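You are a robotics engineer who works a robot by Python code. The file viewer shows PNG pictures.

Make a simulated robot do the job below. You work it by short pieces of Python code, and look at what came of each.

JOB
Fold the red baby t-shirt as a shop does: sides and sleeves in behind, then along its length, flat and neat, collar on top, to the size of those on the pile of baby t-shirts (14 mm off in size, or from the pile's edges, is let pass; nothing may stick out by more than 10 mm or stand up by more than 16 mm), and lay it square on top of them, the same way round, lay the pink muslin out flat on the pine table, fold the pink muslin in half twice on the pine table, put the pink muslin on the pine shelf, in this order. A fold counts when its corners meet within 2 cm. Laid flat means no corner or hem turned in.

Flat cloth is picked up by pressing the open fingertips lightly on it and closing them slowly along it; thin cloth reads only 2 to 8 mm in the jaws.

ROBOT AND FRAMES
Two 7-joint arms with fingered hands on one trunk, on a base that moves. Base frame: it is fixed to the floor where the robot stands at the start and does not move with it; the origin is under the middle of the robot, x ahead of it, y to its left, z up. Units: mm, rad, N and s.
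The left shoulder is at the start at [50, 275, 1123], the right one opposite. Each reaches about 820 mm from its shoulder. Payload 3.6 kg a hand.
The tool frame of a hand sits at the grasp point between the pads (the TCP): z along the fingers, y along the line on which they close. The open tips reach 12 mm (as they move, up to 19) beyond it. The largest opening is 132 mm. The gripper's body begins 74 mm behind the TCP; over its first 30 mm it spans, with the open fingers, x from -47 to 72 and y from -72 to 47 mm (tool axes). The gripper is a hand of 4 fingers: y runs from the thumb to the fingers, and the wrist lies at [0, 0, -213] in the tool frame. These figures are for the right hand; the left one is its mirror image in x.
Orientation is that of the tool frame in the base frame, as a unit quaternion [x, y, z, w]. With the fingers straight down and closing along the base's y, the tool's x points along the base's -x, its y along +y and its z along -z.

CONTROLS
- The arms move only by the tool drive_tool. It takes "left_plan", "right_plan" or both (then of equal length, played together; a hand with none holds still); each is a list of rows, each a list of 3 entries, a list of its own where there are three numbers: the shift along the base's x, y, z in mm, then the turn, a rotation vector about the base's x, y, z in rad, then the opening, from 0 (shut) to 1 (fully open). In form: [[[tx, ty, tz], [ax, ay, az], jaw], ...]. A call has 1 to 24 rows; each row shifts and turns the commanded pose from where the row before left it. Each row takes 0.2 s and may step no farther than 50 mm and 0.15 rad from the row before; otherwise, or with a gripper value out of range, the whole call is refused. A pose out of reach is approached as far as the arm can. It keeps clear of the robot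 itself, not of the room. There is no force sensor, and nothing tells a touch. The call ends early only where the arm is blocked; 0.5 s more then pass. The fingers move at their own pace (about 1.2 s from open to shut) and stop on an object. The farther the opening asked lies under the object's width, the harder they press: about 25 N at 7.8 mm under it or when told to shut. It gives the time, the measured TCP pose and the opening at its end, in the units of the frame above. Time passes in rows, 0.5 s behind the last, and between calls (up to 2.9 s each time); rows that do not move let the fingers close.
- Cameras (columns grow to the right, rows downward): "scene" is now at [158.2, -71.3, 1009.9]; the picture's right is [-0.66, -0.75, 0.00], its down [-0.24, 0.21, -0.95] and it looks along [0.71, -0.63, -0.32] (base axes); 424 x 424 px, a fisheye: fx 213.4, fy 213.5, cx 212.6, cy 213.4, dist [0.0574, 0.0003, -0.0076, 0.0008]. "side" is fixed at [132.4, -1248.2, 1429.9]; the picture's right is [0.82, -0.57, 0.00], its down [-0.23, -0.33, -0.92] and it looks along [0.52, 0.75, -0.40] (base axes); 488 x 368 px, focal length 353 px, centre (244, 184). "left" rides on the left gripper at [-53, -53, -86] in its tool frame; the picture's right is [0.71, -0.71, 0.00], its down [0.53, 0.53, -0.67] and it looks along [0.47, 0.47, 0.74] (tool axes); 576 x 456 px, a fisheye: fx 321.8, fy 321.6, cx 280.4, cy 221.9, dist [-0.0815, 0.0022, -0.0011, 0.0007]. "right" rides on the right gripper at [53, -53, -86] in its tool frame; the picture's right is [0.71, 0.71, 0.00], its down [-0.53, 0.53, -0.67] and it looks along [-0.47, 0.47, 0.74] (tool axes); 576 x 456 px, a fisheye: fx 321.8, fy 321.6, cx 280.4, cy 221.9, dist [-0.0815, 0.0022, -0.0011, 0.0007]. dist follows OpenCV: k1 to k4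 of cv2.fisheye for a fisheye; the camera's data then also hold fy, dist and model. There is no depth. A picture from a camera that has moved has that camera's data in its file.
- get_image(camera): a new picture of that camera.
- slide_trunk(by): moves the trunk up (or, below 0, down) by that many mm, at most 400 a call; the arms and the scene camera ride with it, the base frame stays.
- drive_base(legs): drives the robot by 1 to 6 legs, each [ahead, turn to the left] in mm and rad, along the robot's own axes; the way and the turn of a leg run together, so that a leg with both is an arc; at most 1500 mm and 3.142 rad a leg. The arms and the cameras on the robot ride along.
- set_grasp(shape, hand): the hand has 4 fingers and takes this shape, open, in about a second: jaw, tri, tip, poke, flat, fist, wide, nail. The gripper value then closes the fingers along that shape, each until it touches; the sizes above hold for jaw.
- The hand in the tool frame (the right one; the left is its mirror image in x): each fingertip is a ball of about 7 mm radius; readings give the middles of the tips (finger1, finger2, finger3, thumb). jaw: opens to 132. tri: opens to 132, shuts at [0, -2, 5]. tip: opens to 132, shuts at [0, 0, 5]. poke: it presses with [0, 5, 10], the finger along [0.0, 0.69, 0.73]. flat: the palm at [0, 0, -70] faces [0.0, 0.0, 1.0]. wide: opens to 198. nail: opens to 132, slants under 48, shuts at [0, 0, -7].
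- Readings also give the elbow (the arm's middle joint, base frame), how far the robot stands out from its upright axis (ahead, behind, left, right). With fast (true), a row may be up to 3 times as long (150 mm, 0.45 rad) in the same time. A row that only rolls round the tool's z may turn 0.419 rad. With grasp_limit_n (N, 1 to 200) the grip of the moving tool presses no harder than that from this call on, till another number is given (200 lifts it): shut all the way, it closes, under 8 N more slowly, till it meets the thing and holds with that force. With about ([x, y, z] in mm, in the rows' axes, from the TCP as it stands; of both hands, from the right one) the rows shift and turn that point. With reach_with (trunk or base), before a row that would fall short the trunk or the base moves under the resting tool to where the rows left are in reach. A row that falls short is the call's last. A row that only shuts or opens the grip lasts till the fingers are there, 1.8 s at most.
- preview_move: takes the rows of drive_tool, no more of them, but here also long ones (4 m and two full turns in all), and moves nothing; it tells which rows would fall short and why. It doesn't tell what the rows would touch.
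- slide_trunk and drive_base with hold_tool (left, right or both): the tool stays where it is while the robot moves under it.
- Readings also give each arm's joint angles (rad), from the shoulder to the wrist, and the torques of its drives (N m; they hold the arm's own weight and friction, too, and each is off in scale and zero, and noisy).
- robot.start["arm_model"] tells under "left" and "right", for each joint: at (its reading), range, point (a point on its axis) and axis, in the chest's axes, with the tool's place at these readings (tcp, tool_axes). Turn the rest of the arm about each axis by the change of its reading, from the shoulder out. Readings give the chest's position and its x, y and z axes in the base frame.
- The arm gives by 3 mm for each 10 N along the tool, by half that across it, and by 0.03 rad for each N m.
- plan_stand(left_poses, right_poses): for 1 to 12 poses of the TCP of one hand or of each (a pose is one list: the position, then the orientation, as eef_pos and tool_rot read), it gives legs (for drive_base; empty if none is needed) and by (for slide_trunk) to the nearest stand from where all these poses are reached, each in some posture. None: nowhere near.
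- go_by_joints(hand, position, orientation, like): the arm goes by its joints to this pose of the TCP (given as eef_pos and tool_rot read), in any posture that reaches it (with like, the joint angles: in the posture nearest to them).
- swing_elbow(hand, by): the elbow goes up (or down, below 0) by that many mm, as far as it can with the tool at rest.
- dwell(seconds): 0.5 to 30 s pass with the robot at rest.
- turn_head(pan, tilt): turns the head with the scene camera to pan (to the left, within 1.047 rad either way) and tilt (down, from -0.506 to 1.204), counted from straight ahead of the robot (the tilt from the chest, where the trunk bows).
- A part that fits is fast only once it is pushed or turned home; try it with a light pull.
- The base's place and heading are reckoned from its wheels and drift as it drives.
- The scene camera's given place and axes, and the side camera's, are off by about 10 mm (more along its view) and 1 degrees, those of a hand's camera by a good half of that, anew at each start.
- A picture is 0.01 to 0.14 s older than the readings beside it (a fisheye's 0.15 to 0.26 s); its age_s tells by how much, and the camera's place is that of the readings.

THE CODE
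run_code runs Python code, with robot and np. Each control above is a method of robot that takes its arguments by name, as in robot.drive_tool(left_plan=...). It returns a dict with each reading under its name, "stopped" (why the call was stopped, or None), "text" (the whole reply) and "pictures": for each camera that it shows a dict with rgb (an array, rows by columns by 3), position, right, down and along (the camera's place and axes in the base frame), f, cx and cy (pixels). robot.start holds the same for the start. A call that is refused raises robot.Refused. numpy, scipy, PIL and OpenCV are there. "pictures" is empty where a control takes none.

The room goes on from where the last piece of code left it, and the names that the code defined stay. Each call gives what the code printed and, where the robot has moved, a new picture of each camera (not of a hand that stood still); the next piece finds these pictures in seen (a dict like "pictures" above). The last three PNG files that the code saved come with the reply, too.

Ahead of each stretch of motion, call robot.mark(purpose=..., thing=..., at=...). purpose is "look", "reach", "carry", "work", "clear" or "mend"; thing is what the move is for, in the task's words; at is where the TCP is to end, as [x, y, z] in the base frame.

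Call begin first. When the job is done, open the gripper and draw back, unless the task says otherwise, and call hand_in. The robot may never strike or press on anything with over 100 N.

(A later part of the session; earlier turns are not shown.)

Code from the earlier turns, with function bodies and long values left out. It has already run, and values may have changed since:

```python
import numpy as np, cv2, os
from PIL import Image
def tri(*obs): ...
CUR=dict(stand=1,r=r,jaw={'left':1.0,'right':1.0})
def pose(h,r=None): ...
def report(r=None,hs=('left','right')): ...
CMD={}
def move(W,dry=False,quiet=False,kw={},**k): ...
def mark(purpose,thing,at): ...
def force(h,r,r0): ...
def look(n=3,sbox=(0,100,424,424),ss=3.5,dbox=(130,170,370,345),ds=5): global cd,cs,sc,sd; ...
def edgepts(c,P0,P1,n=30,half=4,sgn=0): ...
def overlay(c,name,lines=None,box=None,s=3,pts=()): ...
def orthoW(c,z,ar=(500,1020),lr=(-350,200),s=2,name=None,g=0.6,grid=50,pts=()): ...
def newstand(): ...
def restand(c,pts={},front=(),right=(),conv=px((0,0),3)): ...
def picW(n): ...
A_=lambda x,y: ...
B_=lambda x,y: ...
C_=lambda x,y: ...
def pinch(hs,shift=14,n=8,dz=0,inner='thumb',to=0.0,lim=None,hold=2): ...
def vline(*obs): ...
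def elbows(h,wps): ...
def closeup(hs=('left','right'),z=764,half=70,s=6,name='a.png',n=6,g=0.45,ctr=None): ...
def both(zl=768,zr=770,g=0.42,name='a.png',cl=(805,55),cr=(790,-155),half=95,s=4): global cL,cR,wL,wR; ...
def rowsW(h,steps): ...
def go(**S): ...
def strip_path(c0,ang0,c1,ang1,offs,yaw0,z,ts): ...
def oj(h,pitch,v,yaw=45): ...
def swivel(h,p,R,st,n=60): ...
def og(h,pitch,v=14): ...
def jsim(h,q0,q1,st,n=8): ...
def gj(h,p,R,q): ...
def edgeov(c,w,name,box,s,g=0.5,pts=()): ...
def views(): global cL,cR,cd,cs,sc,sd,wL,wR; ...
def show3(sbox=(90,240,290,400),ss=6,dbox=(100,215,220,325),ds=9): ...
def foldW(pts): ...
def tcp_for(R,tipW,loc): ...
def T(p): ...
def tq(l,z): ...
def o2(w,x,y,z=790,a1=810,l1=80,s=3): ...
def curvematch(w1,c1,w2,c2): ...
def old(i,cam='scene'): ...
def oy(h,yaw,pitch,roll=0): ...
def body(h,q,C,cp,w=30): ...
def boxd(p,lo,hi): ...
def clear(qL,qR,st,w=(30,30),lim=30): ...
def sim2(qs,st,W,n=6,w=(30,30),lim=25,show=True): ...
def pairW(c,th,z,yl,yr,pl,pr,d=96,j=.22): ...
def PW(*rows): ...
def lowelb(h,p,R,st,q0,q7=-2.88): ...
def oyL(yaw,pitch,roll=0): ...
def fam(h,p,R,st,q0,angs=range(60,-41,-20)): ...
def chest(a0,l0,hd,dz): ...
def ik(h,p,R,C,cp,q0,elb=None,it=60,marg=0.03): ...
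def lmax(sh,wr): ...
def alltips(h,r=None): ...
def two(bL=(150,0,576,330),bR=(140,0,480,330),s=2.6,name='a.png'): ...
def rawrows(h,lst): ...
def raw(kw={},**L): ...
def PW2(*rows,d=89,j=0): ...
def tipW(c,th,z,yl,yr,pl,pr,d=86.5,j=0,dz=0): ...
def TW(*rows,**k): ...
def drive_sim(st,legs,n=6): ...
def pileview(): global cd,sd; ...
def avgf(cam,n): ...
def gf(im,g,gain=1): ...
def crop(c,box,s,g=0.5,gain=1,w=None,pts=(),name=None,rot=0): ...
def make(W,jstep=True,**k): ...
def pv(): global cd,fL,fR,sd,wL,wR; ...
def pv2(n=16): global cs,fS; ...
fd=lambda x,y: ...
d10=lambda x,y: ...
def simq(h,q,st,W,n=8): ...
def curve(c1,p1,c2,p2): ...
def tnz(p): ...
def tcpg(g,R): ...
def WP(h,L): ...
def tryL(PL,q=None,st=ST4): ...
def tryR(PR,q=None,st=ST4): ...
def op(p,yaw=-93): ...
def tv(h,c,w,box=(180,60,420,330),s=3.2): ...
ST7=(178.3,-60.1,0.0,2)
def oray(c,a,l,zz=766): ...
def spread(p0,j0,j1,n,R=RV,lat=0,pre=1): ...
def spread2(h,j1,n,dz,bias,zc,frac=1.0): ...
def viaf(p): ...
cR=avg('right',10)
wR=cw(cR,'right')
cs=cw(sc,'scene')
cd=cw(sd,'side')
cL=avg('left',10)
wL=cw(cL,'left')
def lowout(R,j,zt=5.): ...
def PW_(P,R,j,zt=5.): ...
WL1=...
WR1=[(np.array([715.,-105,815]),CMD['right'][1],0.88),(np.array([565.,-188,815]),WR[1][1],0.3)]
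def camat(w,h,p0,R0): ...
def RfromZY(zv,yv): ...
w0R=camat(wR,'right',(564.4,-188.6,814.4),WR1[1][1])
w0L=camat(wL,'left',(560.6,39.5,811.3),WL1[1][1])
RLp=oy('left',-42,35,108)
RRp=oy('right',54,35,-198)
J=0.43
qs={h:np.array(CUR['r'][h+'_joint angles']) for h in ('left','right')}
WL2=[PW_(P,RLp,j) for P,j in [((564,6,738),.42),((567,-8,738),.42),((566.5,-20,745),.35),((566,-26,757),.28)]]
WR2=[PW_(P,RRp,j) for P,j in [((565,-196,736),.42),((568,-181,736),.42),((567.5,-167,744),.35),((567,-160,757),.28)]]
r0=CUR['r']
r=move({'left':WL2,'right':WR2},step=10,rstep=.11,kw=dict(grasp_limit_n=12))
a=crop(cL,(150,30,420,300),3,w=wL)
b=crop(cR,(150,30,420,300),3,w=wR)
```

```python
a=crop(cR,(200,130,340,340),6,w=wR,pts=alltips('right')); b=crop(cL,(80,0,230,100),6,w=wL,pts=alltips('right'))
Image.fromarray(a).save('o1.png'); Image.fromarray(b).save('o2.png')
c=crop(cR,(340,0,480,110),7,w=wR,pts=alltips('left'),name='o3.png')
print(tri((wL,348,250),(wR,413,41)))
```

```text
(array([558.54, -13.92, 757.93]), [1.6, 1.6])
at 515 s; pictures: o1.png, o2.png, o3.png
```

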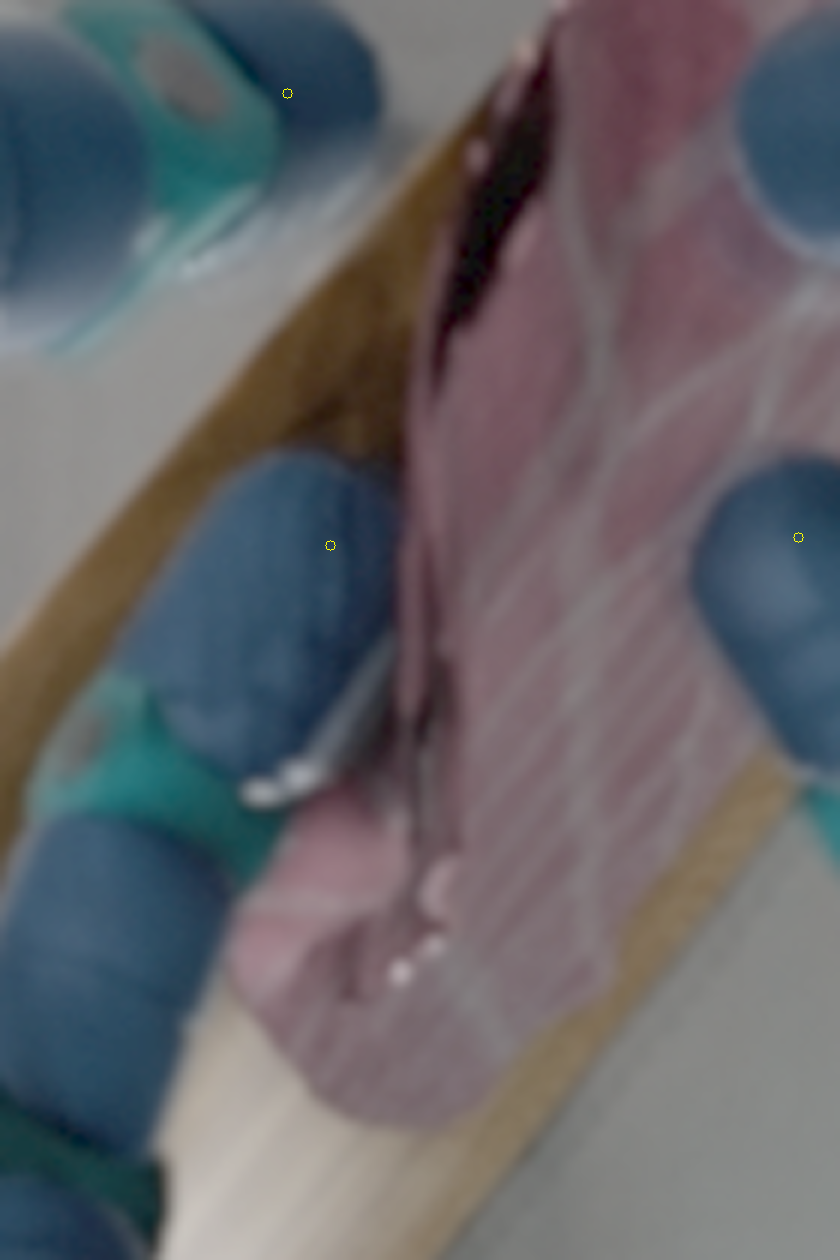

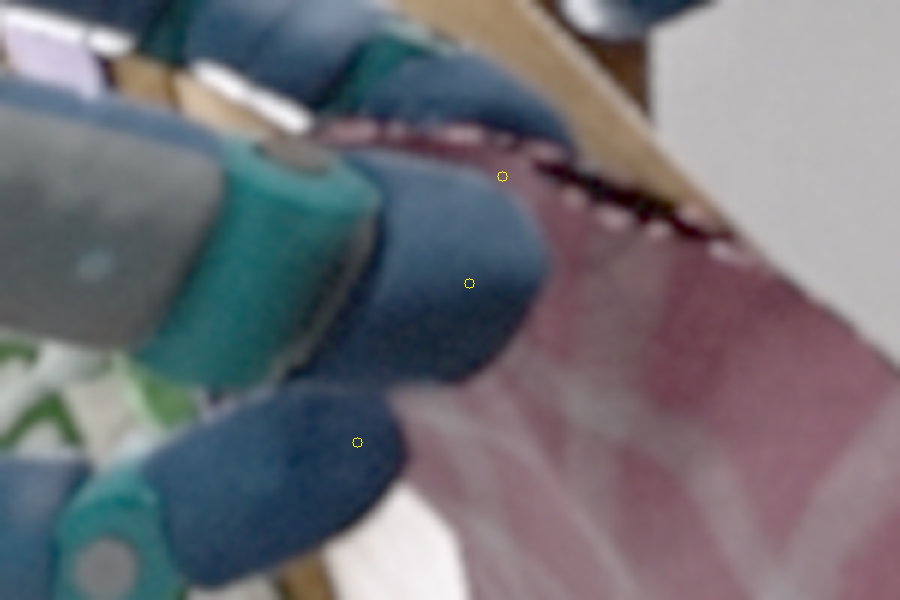

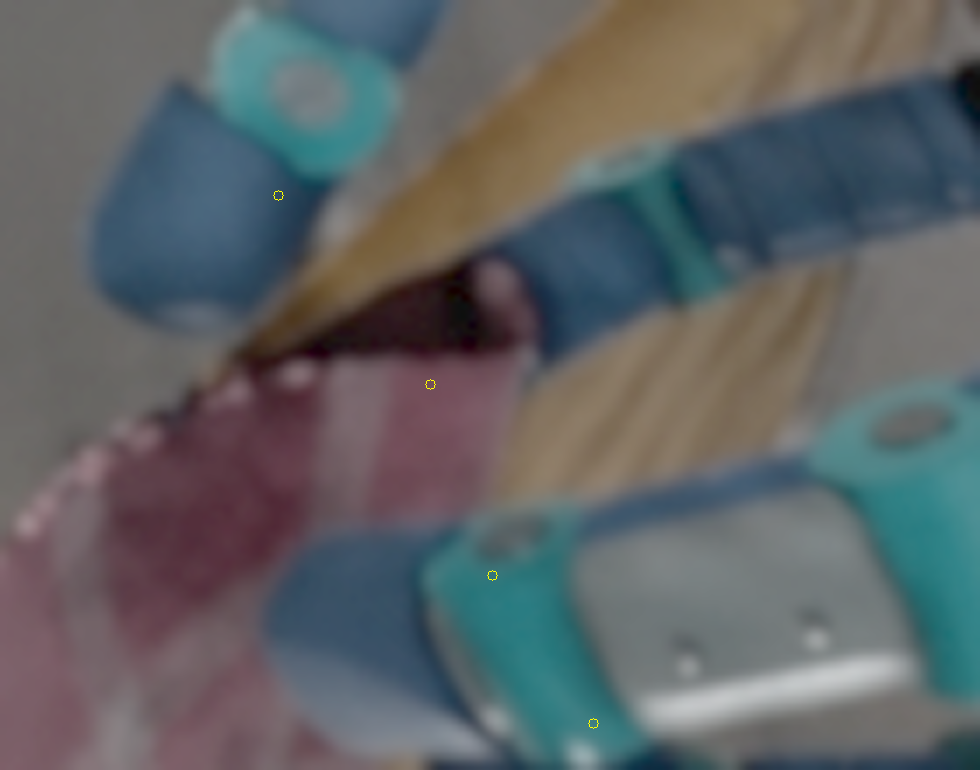

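```python
mark('reach','pink muslin',(561,-32,764))
WL3=[PW_(P,RLp,j) for P,j in [((565.5,-27,759),.19),((565,-27,761),.10),((565,-27,762),.0),((565,-27,762),.0)]]
WR3=[PW_(P,RRp,j) for P,j in [((565.5,-159,759),.19),((565,-159,761),.10),((565,-159,762),.0),((565,-159,762),.0)]]
r=raw(left=WL3,right=WR3,kw=dict(grasp_limit_n=12))
views()
for h in ('left','right'): print(h,[t.round(1) for t in alltips(h)],force(h,r,r0).round(1))
a=crop(cL,(150,30,420,300),3,w=wL); b=crop(cR,(150,30,420,300),3,w=wR)
Image.fromarray(np.hstack([a,b])).save('o2.png')
overlay(cs,'o1.png',box=(80,190,310,310),s=7)
```

```text
t 516.0 stopped None
left tcp [559.4 -29.9 766.9] z [ 0.61 -0.54 -0.58] y [ 0.69 -0.    0.73] w 20.4 elb [288. 329. 824.] q [ 0.21  0.43 -0.86  2.16  0.08 -1.    0.88]
    tips [[0.1, 9.6, 2.2], [-0.2, -10.7, 2.3]] tq [ 4.56  0.1   2.01  3.84 -0.26  0.36  0.07]
right tcp [ 558.2 -156.9  767.3] z [ 0.48  0.66 -0.57] y [0.67 0.15 0.73] w 0.0 elb [ 317. -552.  900.] q [ 0.34  0.83 -0.91  2.19 -2.68  0.68 -2.36]
    tips [[-0.1, 8.4, 7.3], [0.3, -8.6, 6.9]] tq [ 6.62  4.15  4.77  3.07 -0.06 -0.4  -0.05]
left [array([556.4, -37.8, 769.8]), array([567.4, -31. , 772.6]), array([564.6, -23.1, 761.8]), array([553.4, -31.3, 757.9])] [-1.9  1.3  0.7]
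right [array([ 555.5, -144.6,  767.4]), array([ 567.4, -150.9,  769.2]), array([ 567. , -159.7,  759.9]), array([ 555.6, -153.3,  757.2])] [-2.2 -2.  -0.1]
at 517 s; pictures: scene, right, left, side, o2.png, o1.png
```

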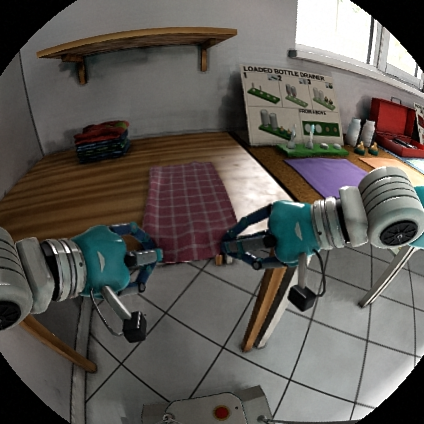

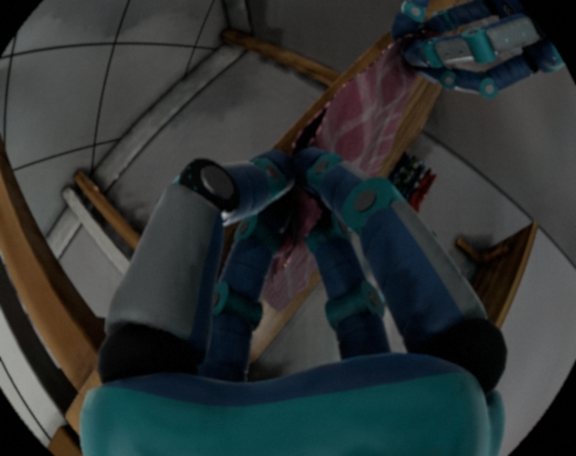

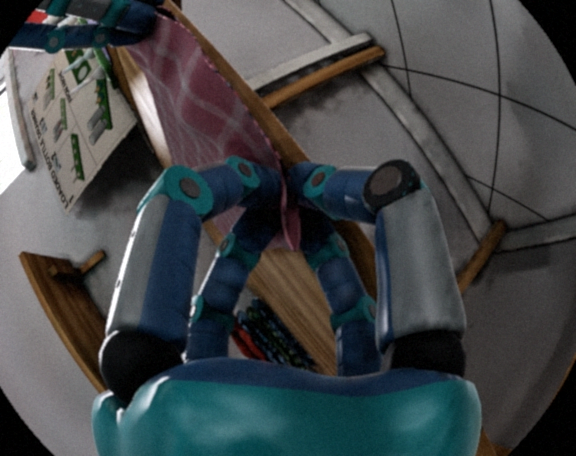

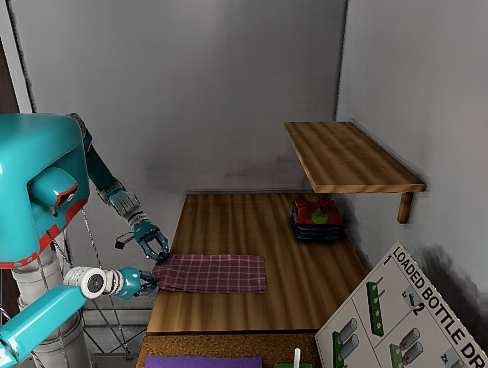

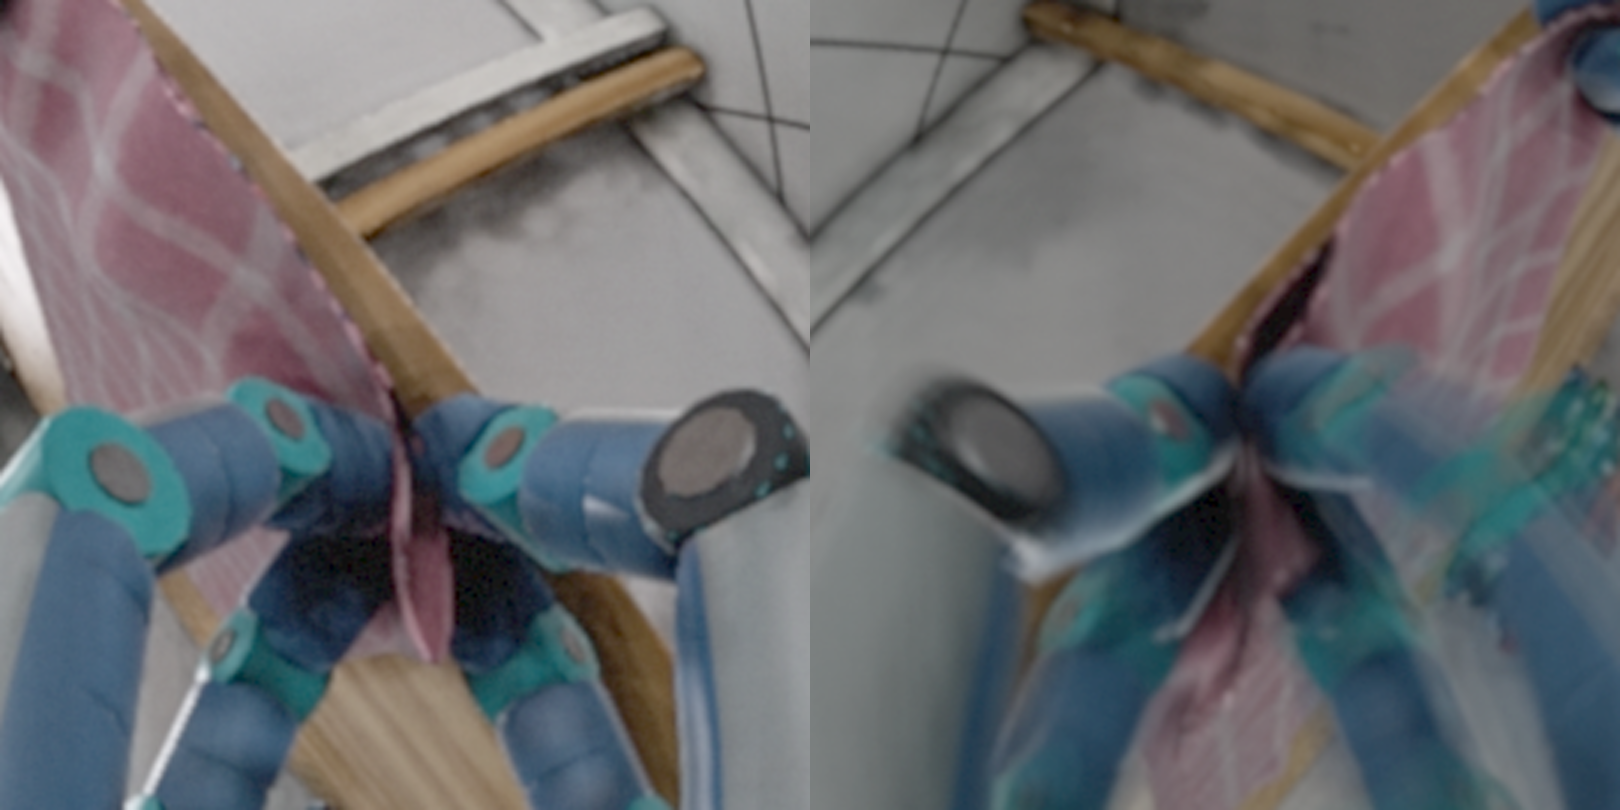

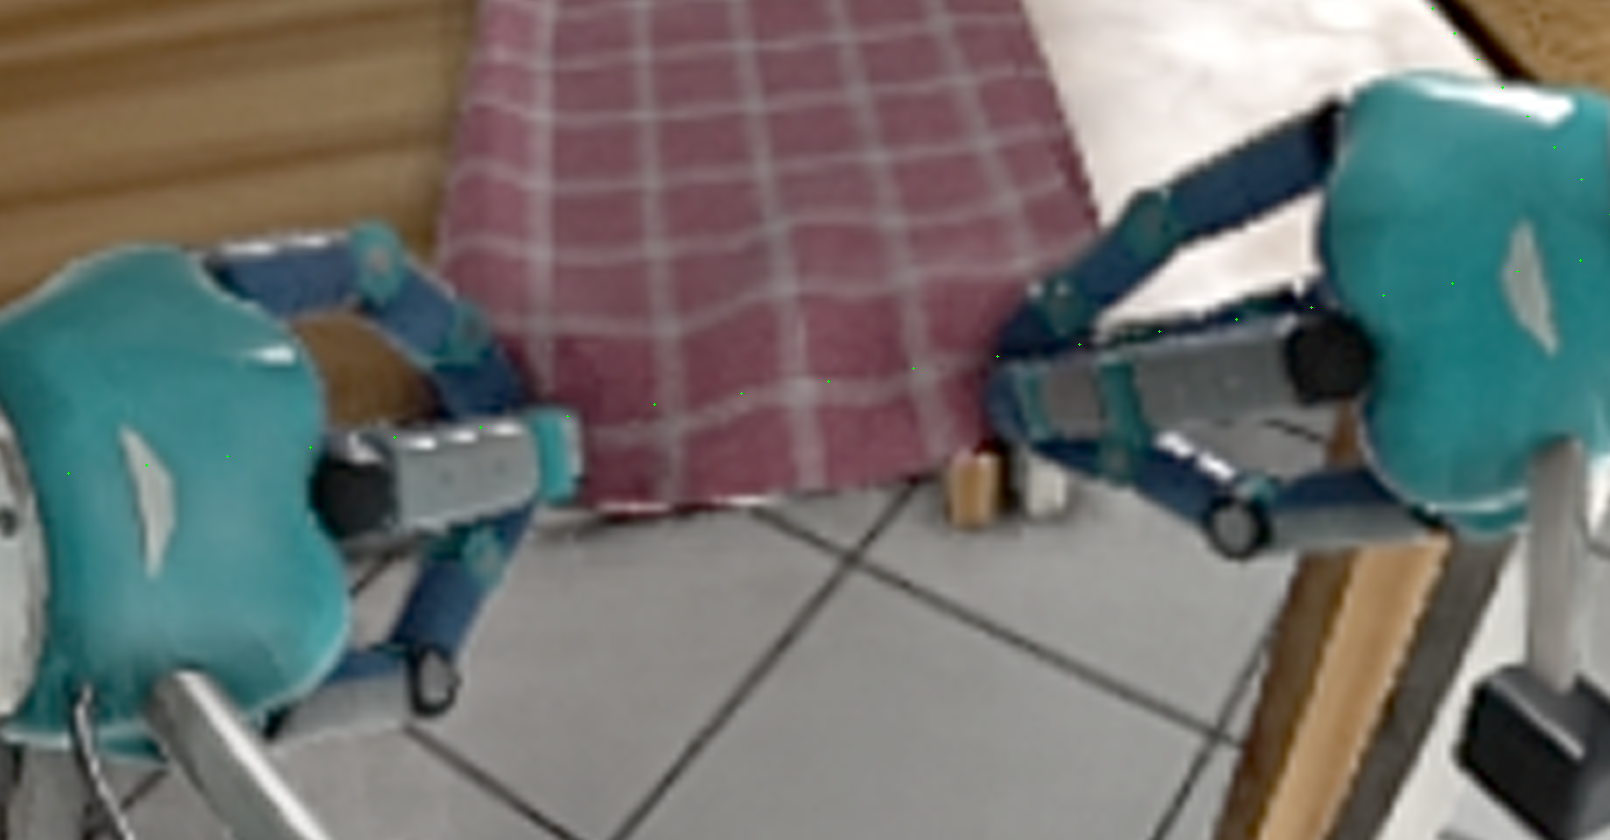

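```python
report()
views()
a=crop(cL,(190,110,380,300),4,w=wL); b=crop(cR,(190,110,380,300),4,w=wR)
Image.fromarray(np.hstack([a,b])).save('o2.png')
overlay(cs,'o1.png',box=(80,150,310,310),s=6)
print(CMD['left'][0],CMD['right'][0],CUR['jaw'])
print(cR.keys())
```

```text
t 516.0 stopped None
left tcp [559.4 -29.9 766.9] z [ 0.61 -0.54 -0.58] y [ 0.69 -0.    0.73] w 20.4 elb [288. 329. 824.] q [ 0.21  0.43 -0.86  2.16  0.08 -1.    0.88]
    tips [[0.1, 9.6, 2.2], [-0.2, -10.7, 2.3]] tq [ 4.56  0.1   2.01  3.84 -0.26  0.36  0.07]
right tcp [ 558.2 -156.9  767.3] z [ 0.48  0.66 -0.57] y [0.67 0.15 0.73] w 0.0 elb [ 317. -552.  900.] q [ 0.34  0.83 -0.91  2.19 -2.68  0.68 -2.36]
    tips [[-0.1, 8.4, 7.3], [0.3, -8.6, 6.9]] tq [ 6.62  4.15  4.77  3.07 -0.06 -0.4  -0.05]
[559.14 -30.11 767.47] [ 558.62 -157.17  767.47] {'left': 0.0, 'right': 0.0}
dict_keys(['position', 'right', 'down', 'along', 'f', 'cx', 'cy', 'fy', 'dist', 'model', 'age_s', 'rgb'])
at 517 s; pictures: o2.png, o1.png
```

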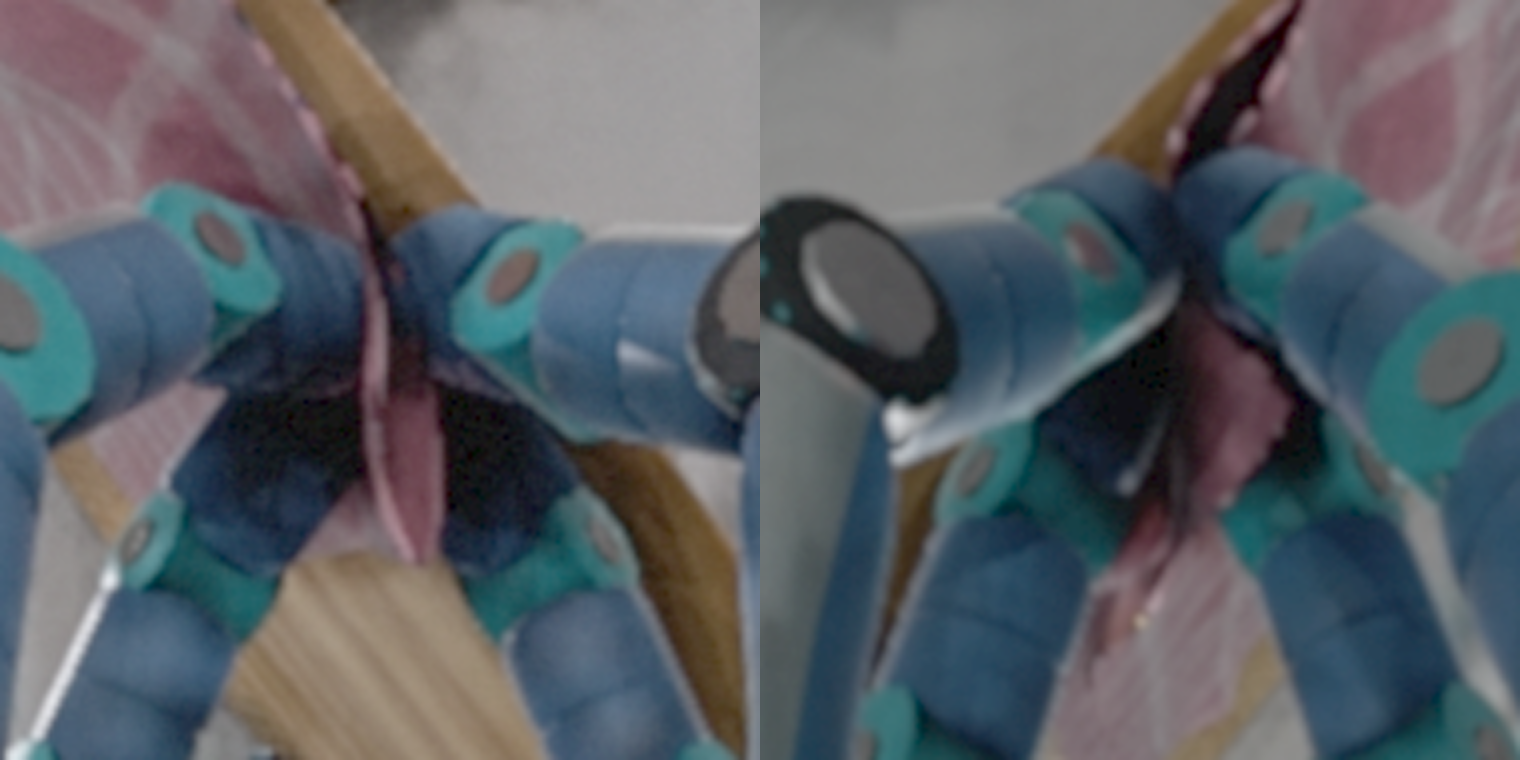

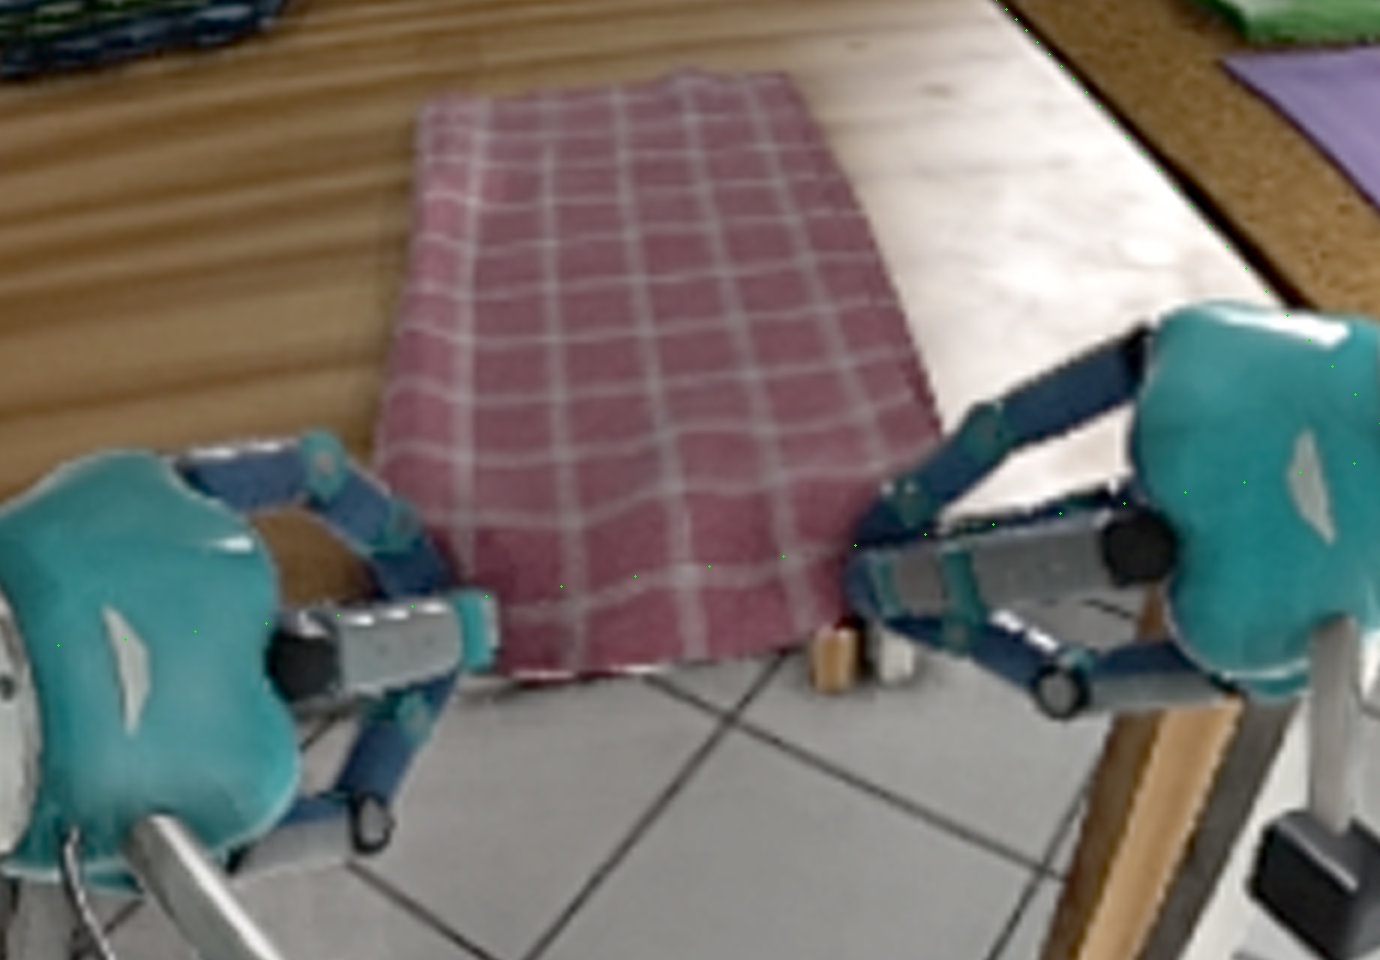

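```python
qs={h:np.array(CUR['r'][h+'_joint angles']) for h in ('left','right')}
def WW(L,lL=-33,lR=-157):
    return {'left':WP('left',[((a,lL,z_),(-y,p,ro)) for a,z_,y,p,ro in L]),'right':WP('right',[((a-1,lR,z_),(max(y,54),p,-90-ro)) for a,z_,y,p,ro in L])}
LA=[(562,800,48,33,92),(560,860,55,28,62),(562,925,60,22,35),(600,915,66,28,15),(660,897,72,35,-10),(715,860,78,42,-35),(750,815,80,45,-55),(757,795,80,45,-60)]
_=sim2(qs,ST7,WW(LA),w=(10,10))
```

```text
l [558. -28. 804.] err 0 elb [290. 334. 820.] wr [437. 106. 921.] [ 0.22  0.44 -0.75  2.25  0.3  -1.04  0.97]
r [ 557. -162.  804.] err 0 elb [ 304. -556.  893.] wr [ 451. -308.  921.] [ 0.29  0.84 -0.77  2.29 -2.56  0.76 -2.15]
      {'Rfing-table': 6, 'Lfing-table': 7}
l [556. -27. 864.] err 0 elb [285. 313. 811.] wr [447. 128. 965.] [ 0.2   0.35 -0.55  2.33  0.54 -1.14  1.23]
r [ 555. -163.  864.] err 0 elb [ 288. -544.  875.] wr [ 446. -318.  964.] [ 0.22  0.77 -0.55  2.39 -2.41  0.88 -1.77]
      {}
l [558. -27. 928.] err 0 elb [299. 277. 806.] wr [ 459.  146. 1009.] [ 0.23  0.22 -0.37  2.38  0.73 -1.28  1.54]
r [ 557. -163.  928.] err 0 elb [ 299. -536.  872.] wr [ 458. -336. 1008.] [ 0.24  0.72 -0.36  2.43 -2.15  0.94 -1.46]
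      {}
l [597. -27. 919.] err 0 elb [342. 257. 819.] wr [ 520.  147. 1020.] [ 0.37  0.17 -0.26  2.19  0.87 -1.43  1.75]
r [ 596. -163.  919.] err 0 elb [ 344. -523.  882.] wr [ 519. -337. 1019.] [ 0.4   0.69 -0.35  2.23 -1.95  1.07 -1.28]
      {}
l [658. -27. 902.] err 0 elb [395. 233. 847.] wr [ 604.  141. 1025.] [ 0.56  0.11 -0.16  1.87  0.92 -1.55  1.98]
r [ 657. -163.  902.] err 0 elb [ 399. -495.  901.] wr [ 602. -331. 1025.] [ 0.59  0.62 -0.37  1.91 -1.82  1.21 -1.07]
      {}
l [714. -27. 865.] err 0 elb [435. 213. 880.] wr [ 681.  129. 1009.] [ 0.73  0.07 -0.1   1.49  0.9  -1.59  2.17]
r [ 713. -163.  865.] err 0 elb [ 442. -460.  921.] wr [ 679. -319. 1009.] [ 0.75  0.53 -0.42  1.54 -1.78  1.31 -0.89]
      {}
l [749. -27. 821.] err 0 elb [453. 197. 899.] wr [723. 122. 973.] [ 0.82  0.04 -0.05  1.19  0.84 -1.52  2.32]
r [ 748. -163.  821.] err 0 elb [ 461. -429.  927.] wr [ 721. -312.  973.] [ 0.83  0.45 -0.45  1.25 -1.8   1.31 -0.74]
      {}
l [756. -27. 801.] err 0 elb [454. 194. 901.] wr [730. 122. 953.] [ 0.83  0.03 -0.04  1.1   0.83 -1.48  2.34]
r [ 755. -163.  801.] err 0 elb [ 461. -421.  924.] wr [ 728. -312.  953.] [ 0.83  0.42 -0.45  1.17 -1.8   1.28 -0.72]
      {'Rfing-table': 22, 'Lfing-table': 22}
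at 517 s; pictures: none, as the robot has not moved
```

```python
mark('work','pink muslin',(558,-27,928))
W1={'left':WP('left',[((562,-33.5,800),(-48,33,92)),((560,-33,860),(-55,28,62)),((562,-33,925),(-60,24,35))]),
    'right':WP('right',[((560.5,-155,800),(56,33,-182)),((559,-157,860),(58,28,-152)),((561,-158,925),(60,24,-125))])}
r=move(W1,step=22,rstep=.14)
views()
overlay(cs,'o1.png',box=(60,100,330,310),s=5)
crop(cd,(120,190,280,310),8,name='o3.png')
orthoW(cs,760,ar=(540,900),lr=(-280,80),s=2.5,name='o2.png',grid=25);
```

```text
t 519.6 stopped None
left tcp [558.8 -27.3 927.7] z [ 0.45 -0.79 -0.41] y [ 0.82  0.55 -0.16] w 10.8 elb [303. 278. 815.] q [ 0.24  0.23 -0.39  2.39  0.71 -1.3   1.56]
    tips [[-0.6, 8.8, 2.5], [0.5, -9.3, 3.3]] tq [ 5.66  0.19  1.8   3.04 -0.18  0.58  0.01]
right tcp [ 557.1 -163.7  928.3] z [ 0.45  0.79 -0.41] y [ 0.82 -0.55 -0.16] w 0.0 elb [ 307. -540.  885.] q [ 0.27  0.74 -0.39  2.44 -2.18  0.95 -1.42]
    tips [[-0.5, 6.6, 9.1], [0.1, -8.2, 6.7]] tq [ 6.37  4.99  4.81  2.68 -0.04 -0.33  0.01]
at 520 s; pictures: scene, right, left, side, o1.png, o3.png, o2.png
```

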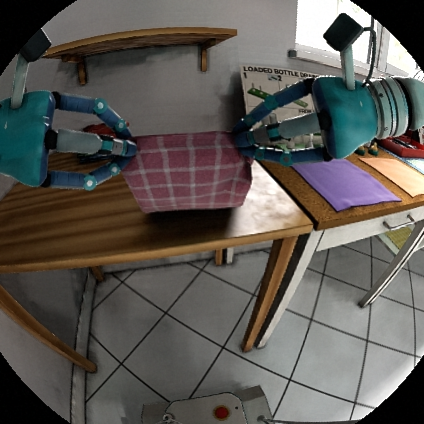

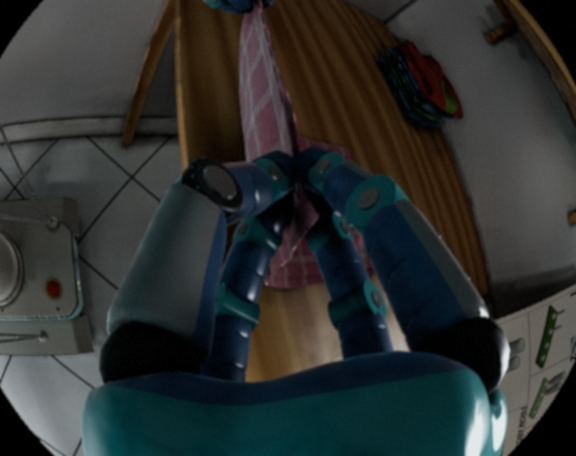

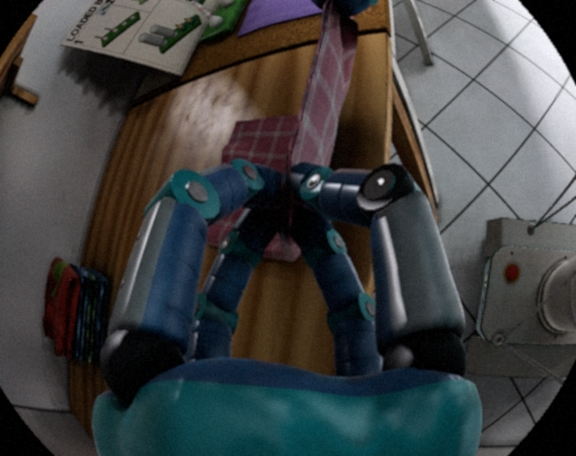

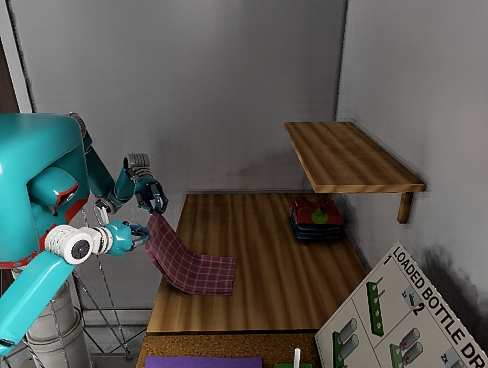

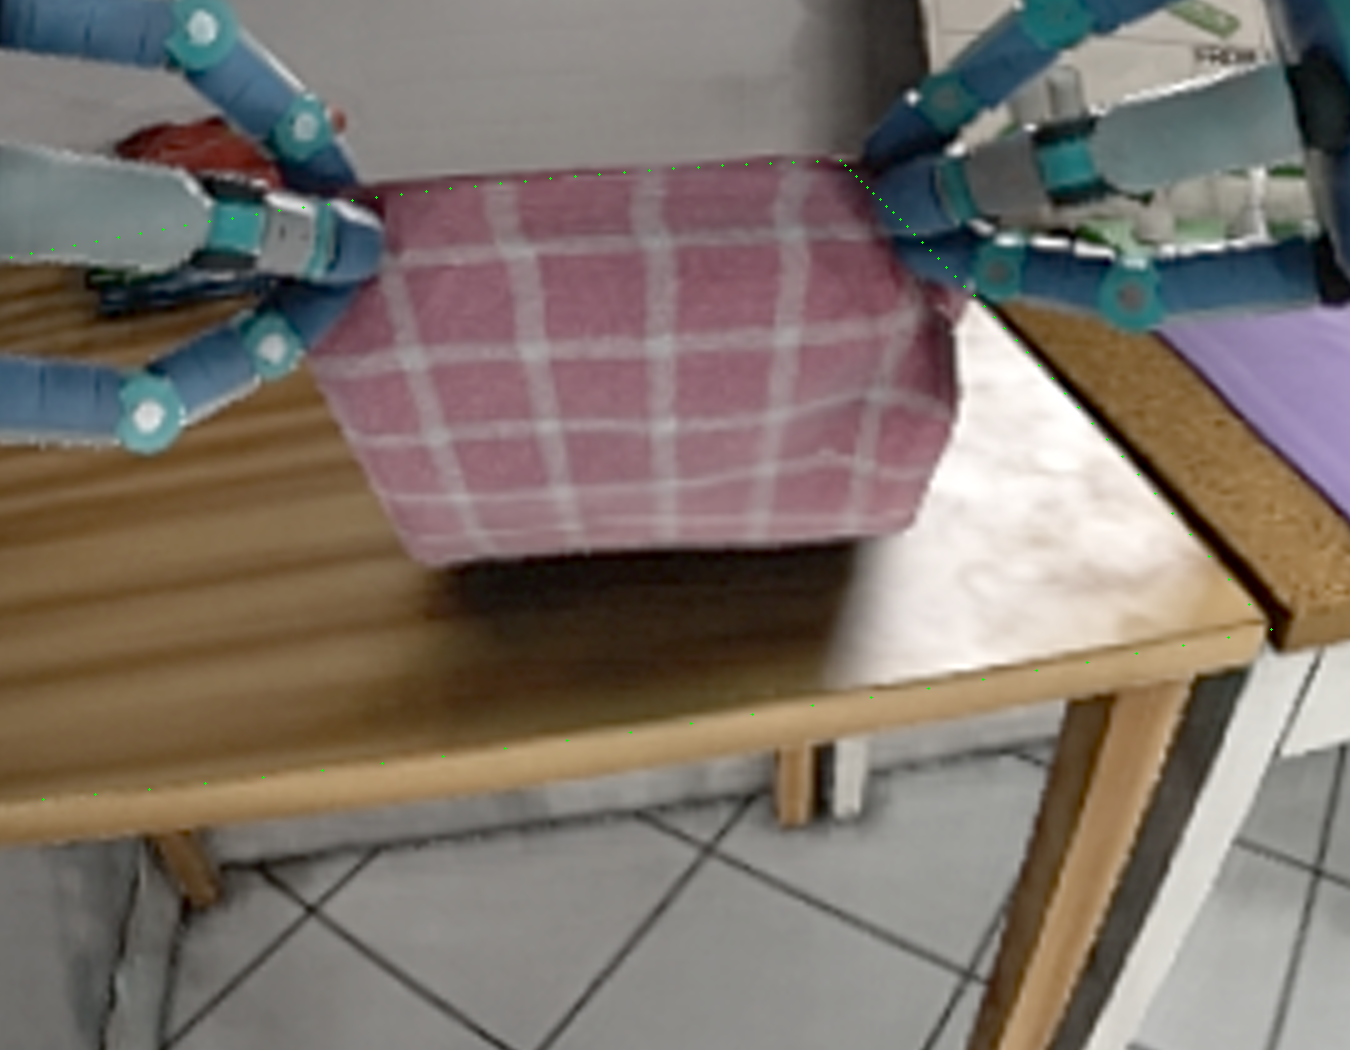

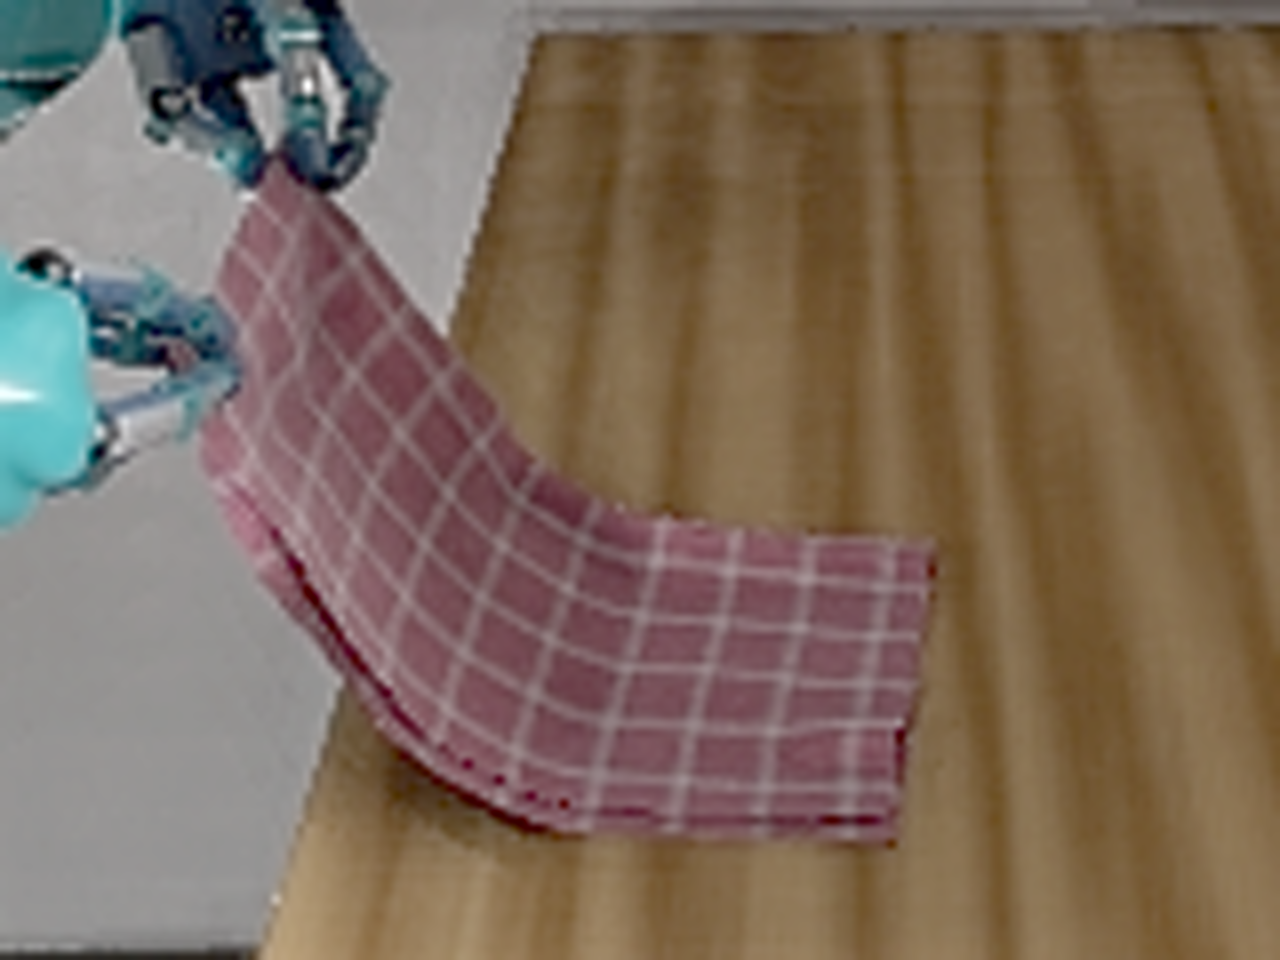

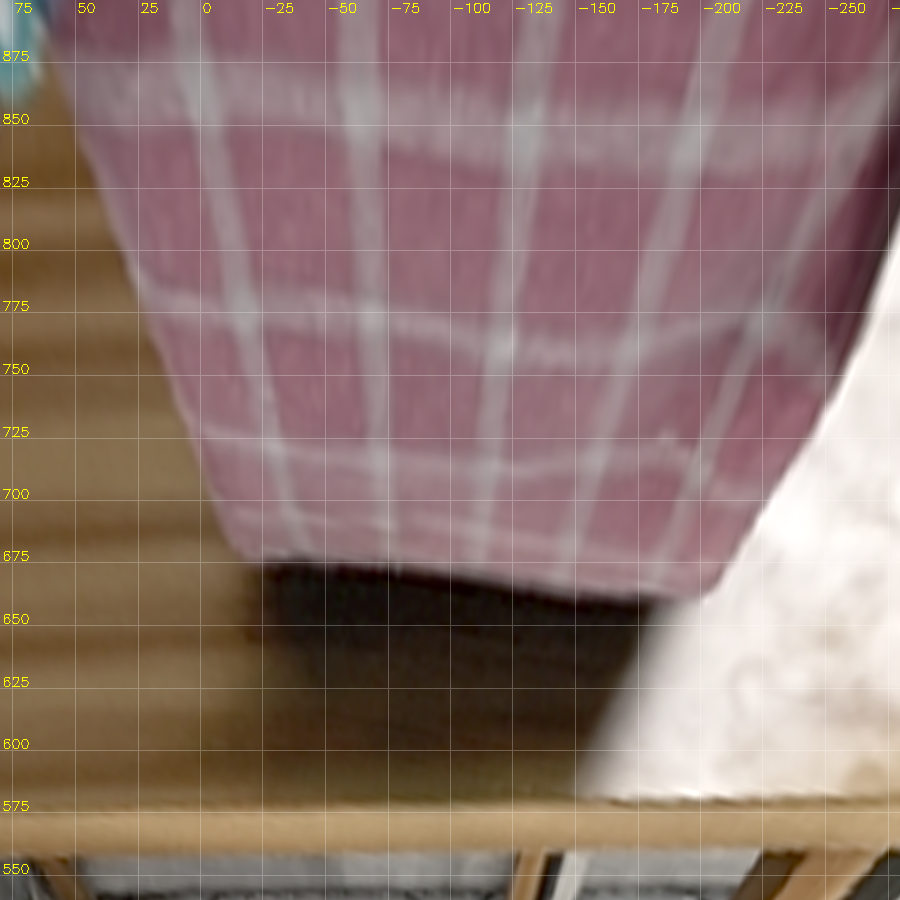

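```python
a=orthoW(wL,762,ar=(620,860),lr=(-250,30),s=3,grid=20,g=.5); b=orthoW(wR,762,ar=(620,860),lr=(-250,30),s=3,grid=20,g=.5)
Image.fromarray(np.hstack([a,b])).save('o1.png')
orthoW(cd,762,ar=(620,860),lr=(-250,30),s=3,grid=20,name='o2.png');
```

```text
at 520 s; pictures: o1.png, o2.png
```

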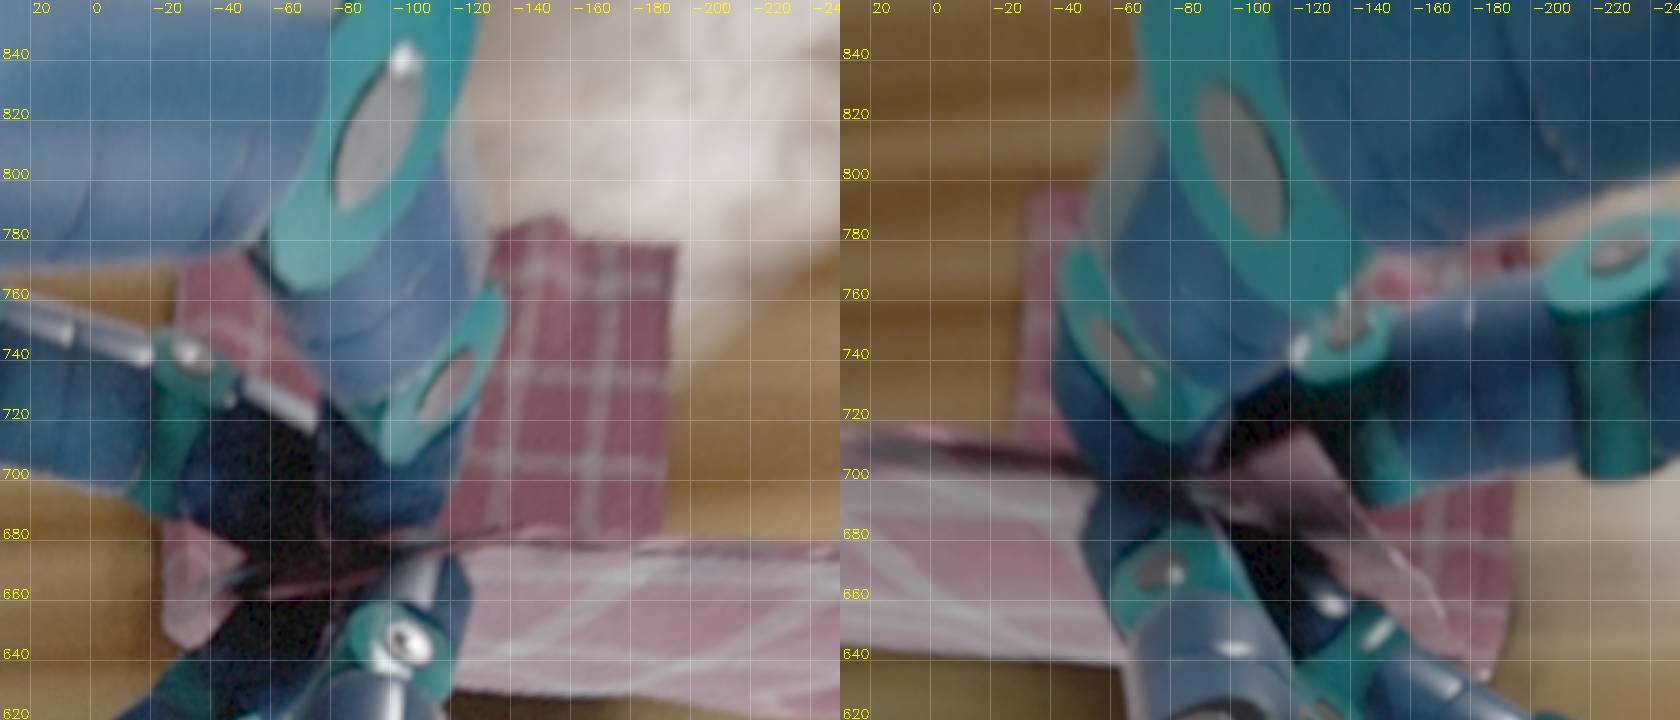

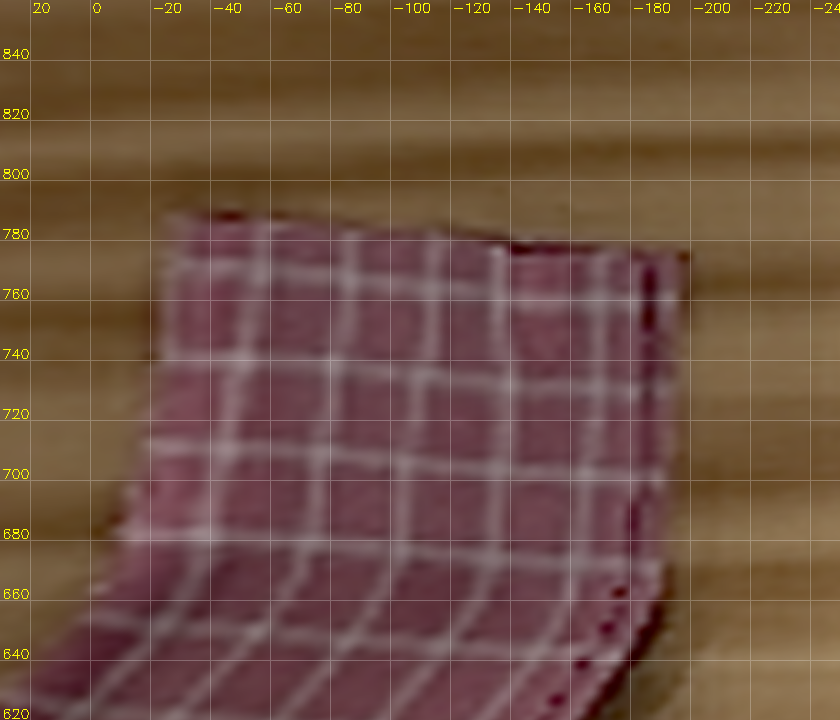

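```python
mark('work','pink muslin',(765,-41,812))
def WW2(L):
    oL=[];oR=[]
    for a,z_,y,p,ro in L:
        f=np.clip((a-562)/(775-562),0,1)
        oL.append(((a+1*f,-33-14*f,z_),(-y-4*f,p,ro))); oR.append(((a-1-5*f,-158-15*f,z_),(y-4*f,p,-90-ro)))
    return {'left':WP('left',oL),'right':WP('right',oR)}
W2=WW2([(600,915,66,28,15),(650,900,72,35,-8),(705,868,77,41,-32),(748,828,80,45,-52),(768,806,80,45,-60)])
qs={h:np.array(CUR['r'][h+'_joint angles']) for h in ('left','right')}
_=sim2(qs,ST7,W2,w=(10,10))
```

```text
l [597. -29. 919.] err 0 elb [345. 258. 821.] wr [ 522.  145. 1020.] [ 0.38  0.17 -0.26  2.18  0.88 -1.43  1.74]
r [ 595. -167.  919.] err 0 elb [ 342. -529.  887.] wr [ 516. -340. 1019.] [ 0.39  0.71 -0.36  2.24 -1.95  1.04 -1.26]
      {}
l [649. -32. 905.] err 0 elb [395. 235. 847.] wr [ 599.  136. 1028.] [ 0.56  0.12 -0.18  1.88  0.95 -1.56  1.96]
r [ 645. -170.  905.] err 0 elb [ 389. -508.  902.] wr [ 585. -336. 1028.] [ 0.56  0.66 -0.37  1.98 -1.83  1.19 -1.04]
      {}
l [705. -36. 873.] err 0 elb [435. 213. 880.] wr [ 676.  123. 1014.] [ 0.73  0.08 -0.12  1.51  0.94 -1.59  2.13]
r [ 699. -174.  873.] err 0 elb [ 426. -478.  916.] wr [ 655. -330. 1014.] [ 0.7   0.59 -0.41  1.67 -1.8   1.28 -0.84]
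      {}
l [748. -40. 834.] err 0 elb [464. 195. 912.] wr [731. 111. 986.] [ 0.87  0.05 -0.08  1.14  0.89 -1.54  2.25]
r [ 741. -177.  834.] err 0 elb [ 451. -448.  925.] wr [ 706. -324.  986.] [ 0.79  0.5  -0.44  1.37 -1.81  1.3  -0.69]
      {}
l [768. -41. 812.] err 0 elb [475. 187. 928.] wr [752. 110. 964.] [ 0.94  0.04 -0.05  0.94  0.89 -1.46  2.27]
r [ 761. -178.  812.] err 0 elb [ 458. -433.  926.] wr [ 724. -326.  964.] [ 0.82  0.46 -0.44  1.22 -1.81  1.27 -0.65]
      {}
at 520 s; pictures: none, as the robot has not moved
```

```python
r=move(W2,step=24,rstep=.14)
views()
overlay(cs,'o1.png',box=(80,120,310,280),s=6)
crop(cd,(150,210,280,310),9,name='o3.png')
a=orthoW(wL,762,ar=(600,860),lr=(-250,30),s=3,grid=20,g=.5); b=orthoW(wR,762,ar=(600,860),lr=(-250,30),s=3,grid=20,g=.5)
Image.fromarray(np.hstack([a,b])).save('o2.png')
```

```text
t 522.9 stopped None
left tcp [767.8 -44.1 811.8] z [ 0.07 -0.71 -0.7 ] y [-0.33  0.65 -0.68] w 10.8 elb [475. 185. 928.] q [ 0.92  0.03 -0.04  0.97  0.88 -1.46  2.27]
    tips [[-0.1, 8.7, 3.0], [0.0, -9.8, 3.9]] tq [12.97  3.54  1.95  4.22 -0.32  0.26  0.1 ]
right tcp [ 759.7 -175.6  812.9] z [ 0.17  0.69 -0.7 ] y [-0.42 -0.6  -0.69] w 0.0 elb [ 458. -432.  926.] q [ 0.8   0.45 -0.42  1.25 -1.83  1.27 -0.64]
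    tips [[-0.5, 6.6, 9.1], [0.2, -6.4, 7.7]] tq [12.09  6.46  5.24  2.79 -0.28  0.03  0.1 ]
at 523 s; pictures: scene, right, left, side, o1.png, o3.png, o2.png
```

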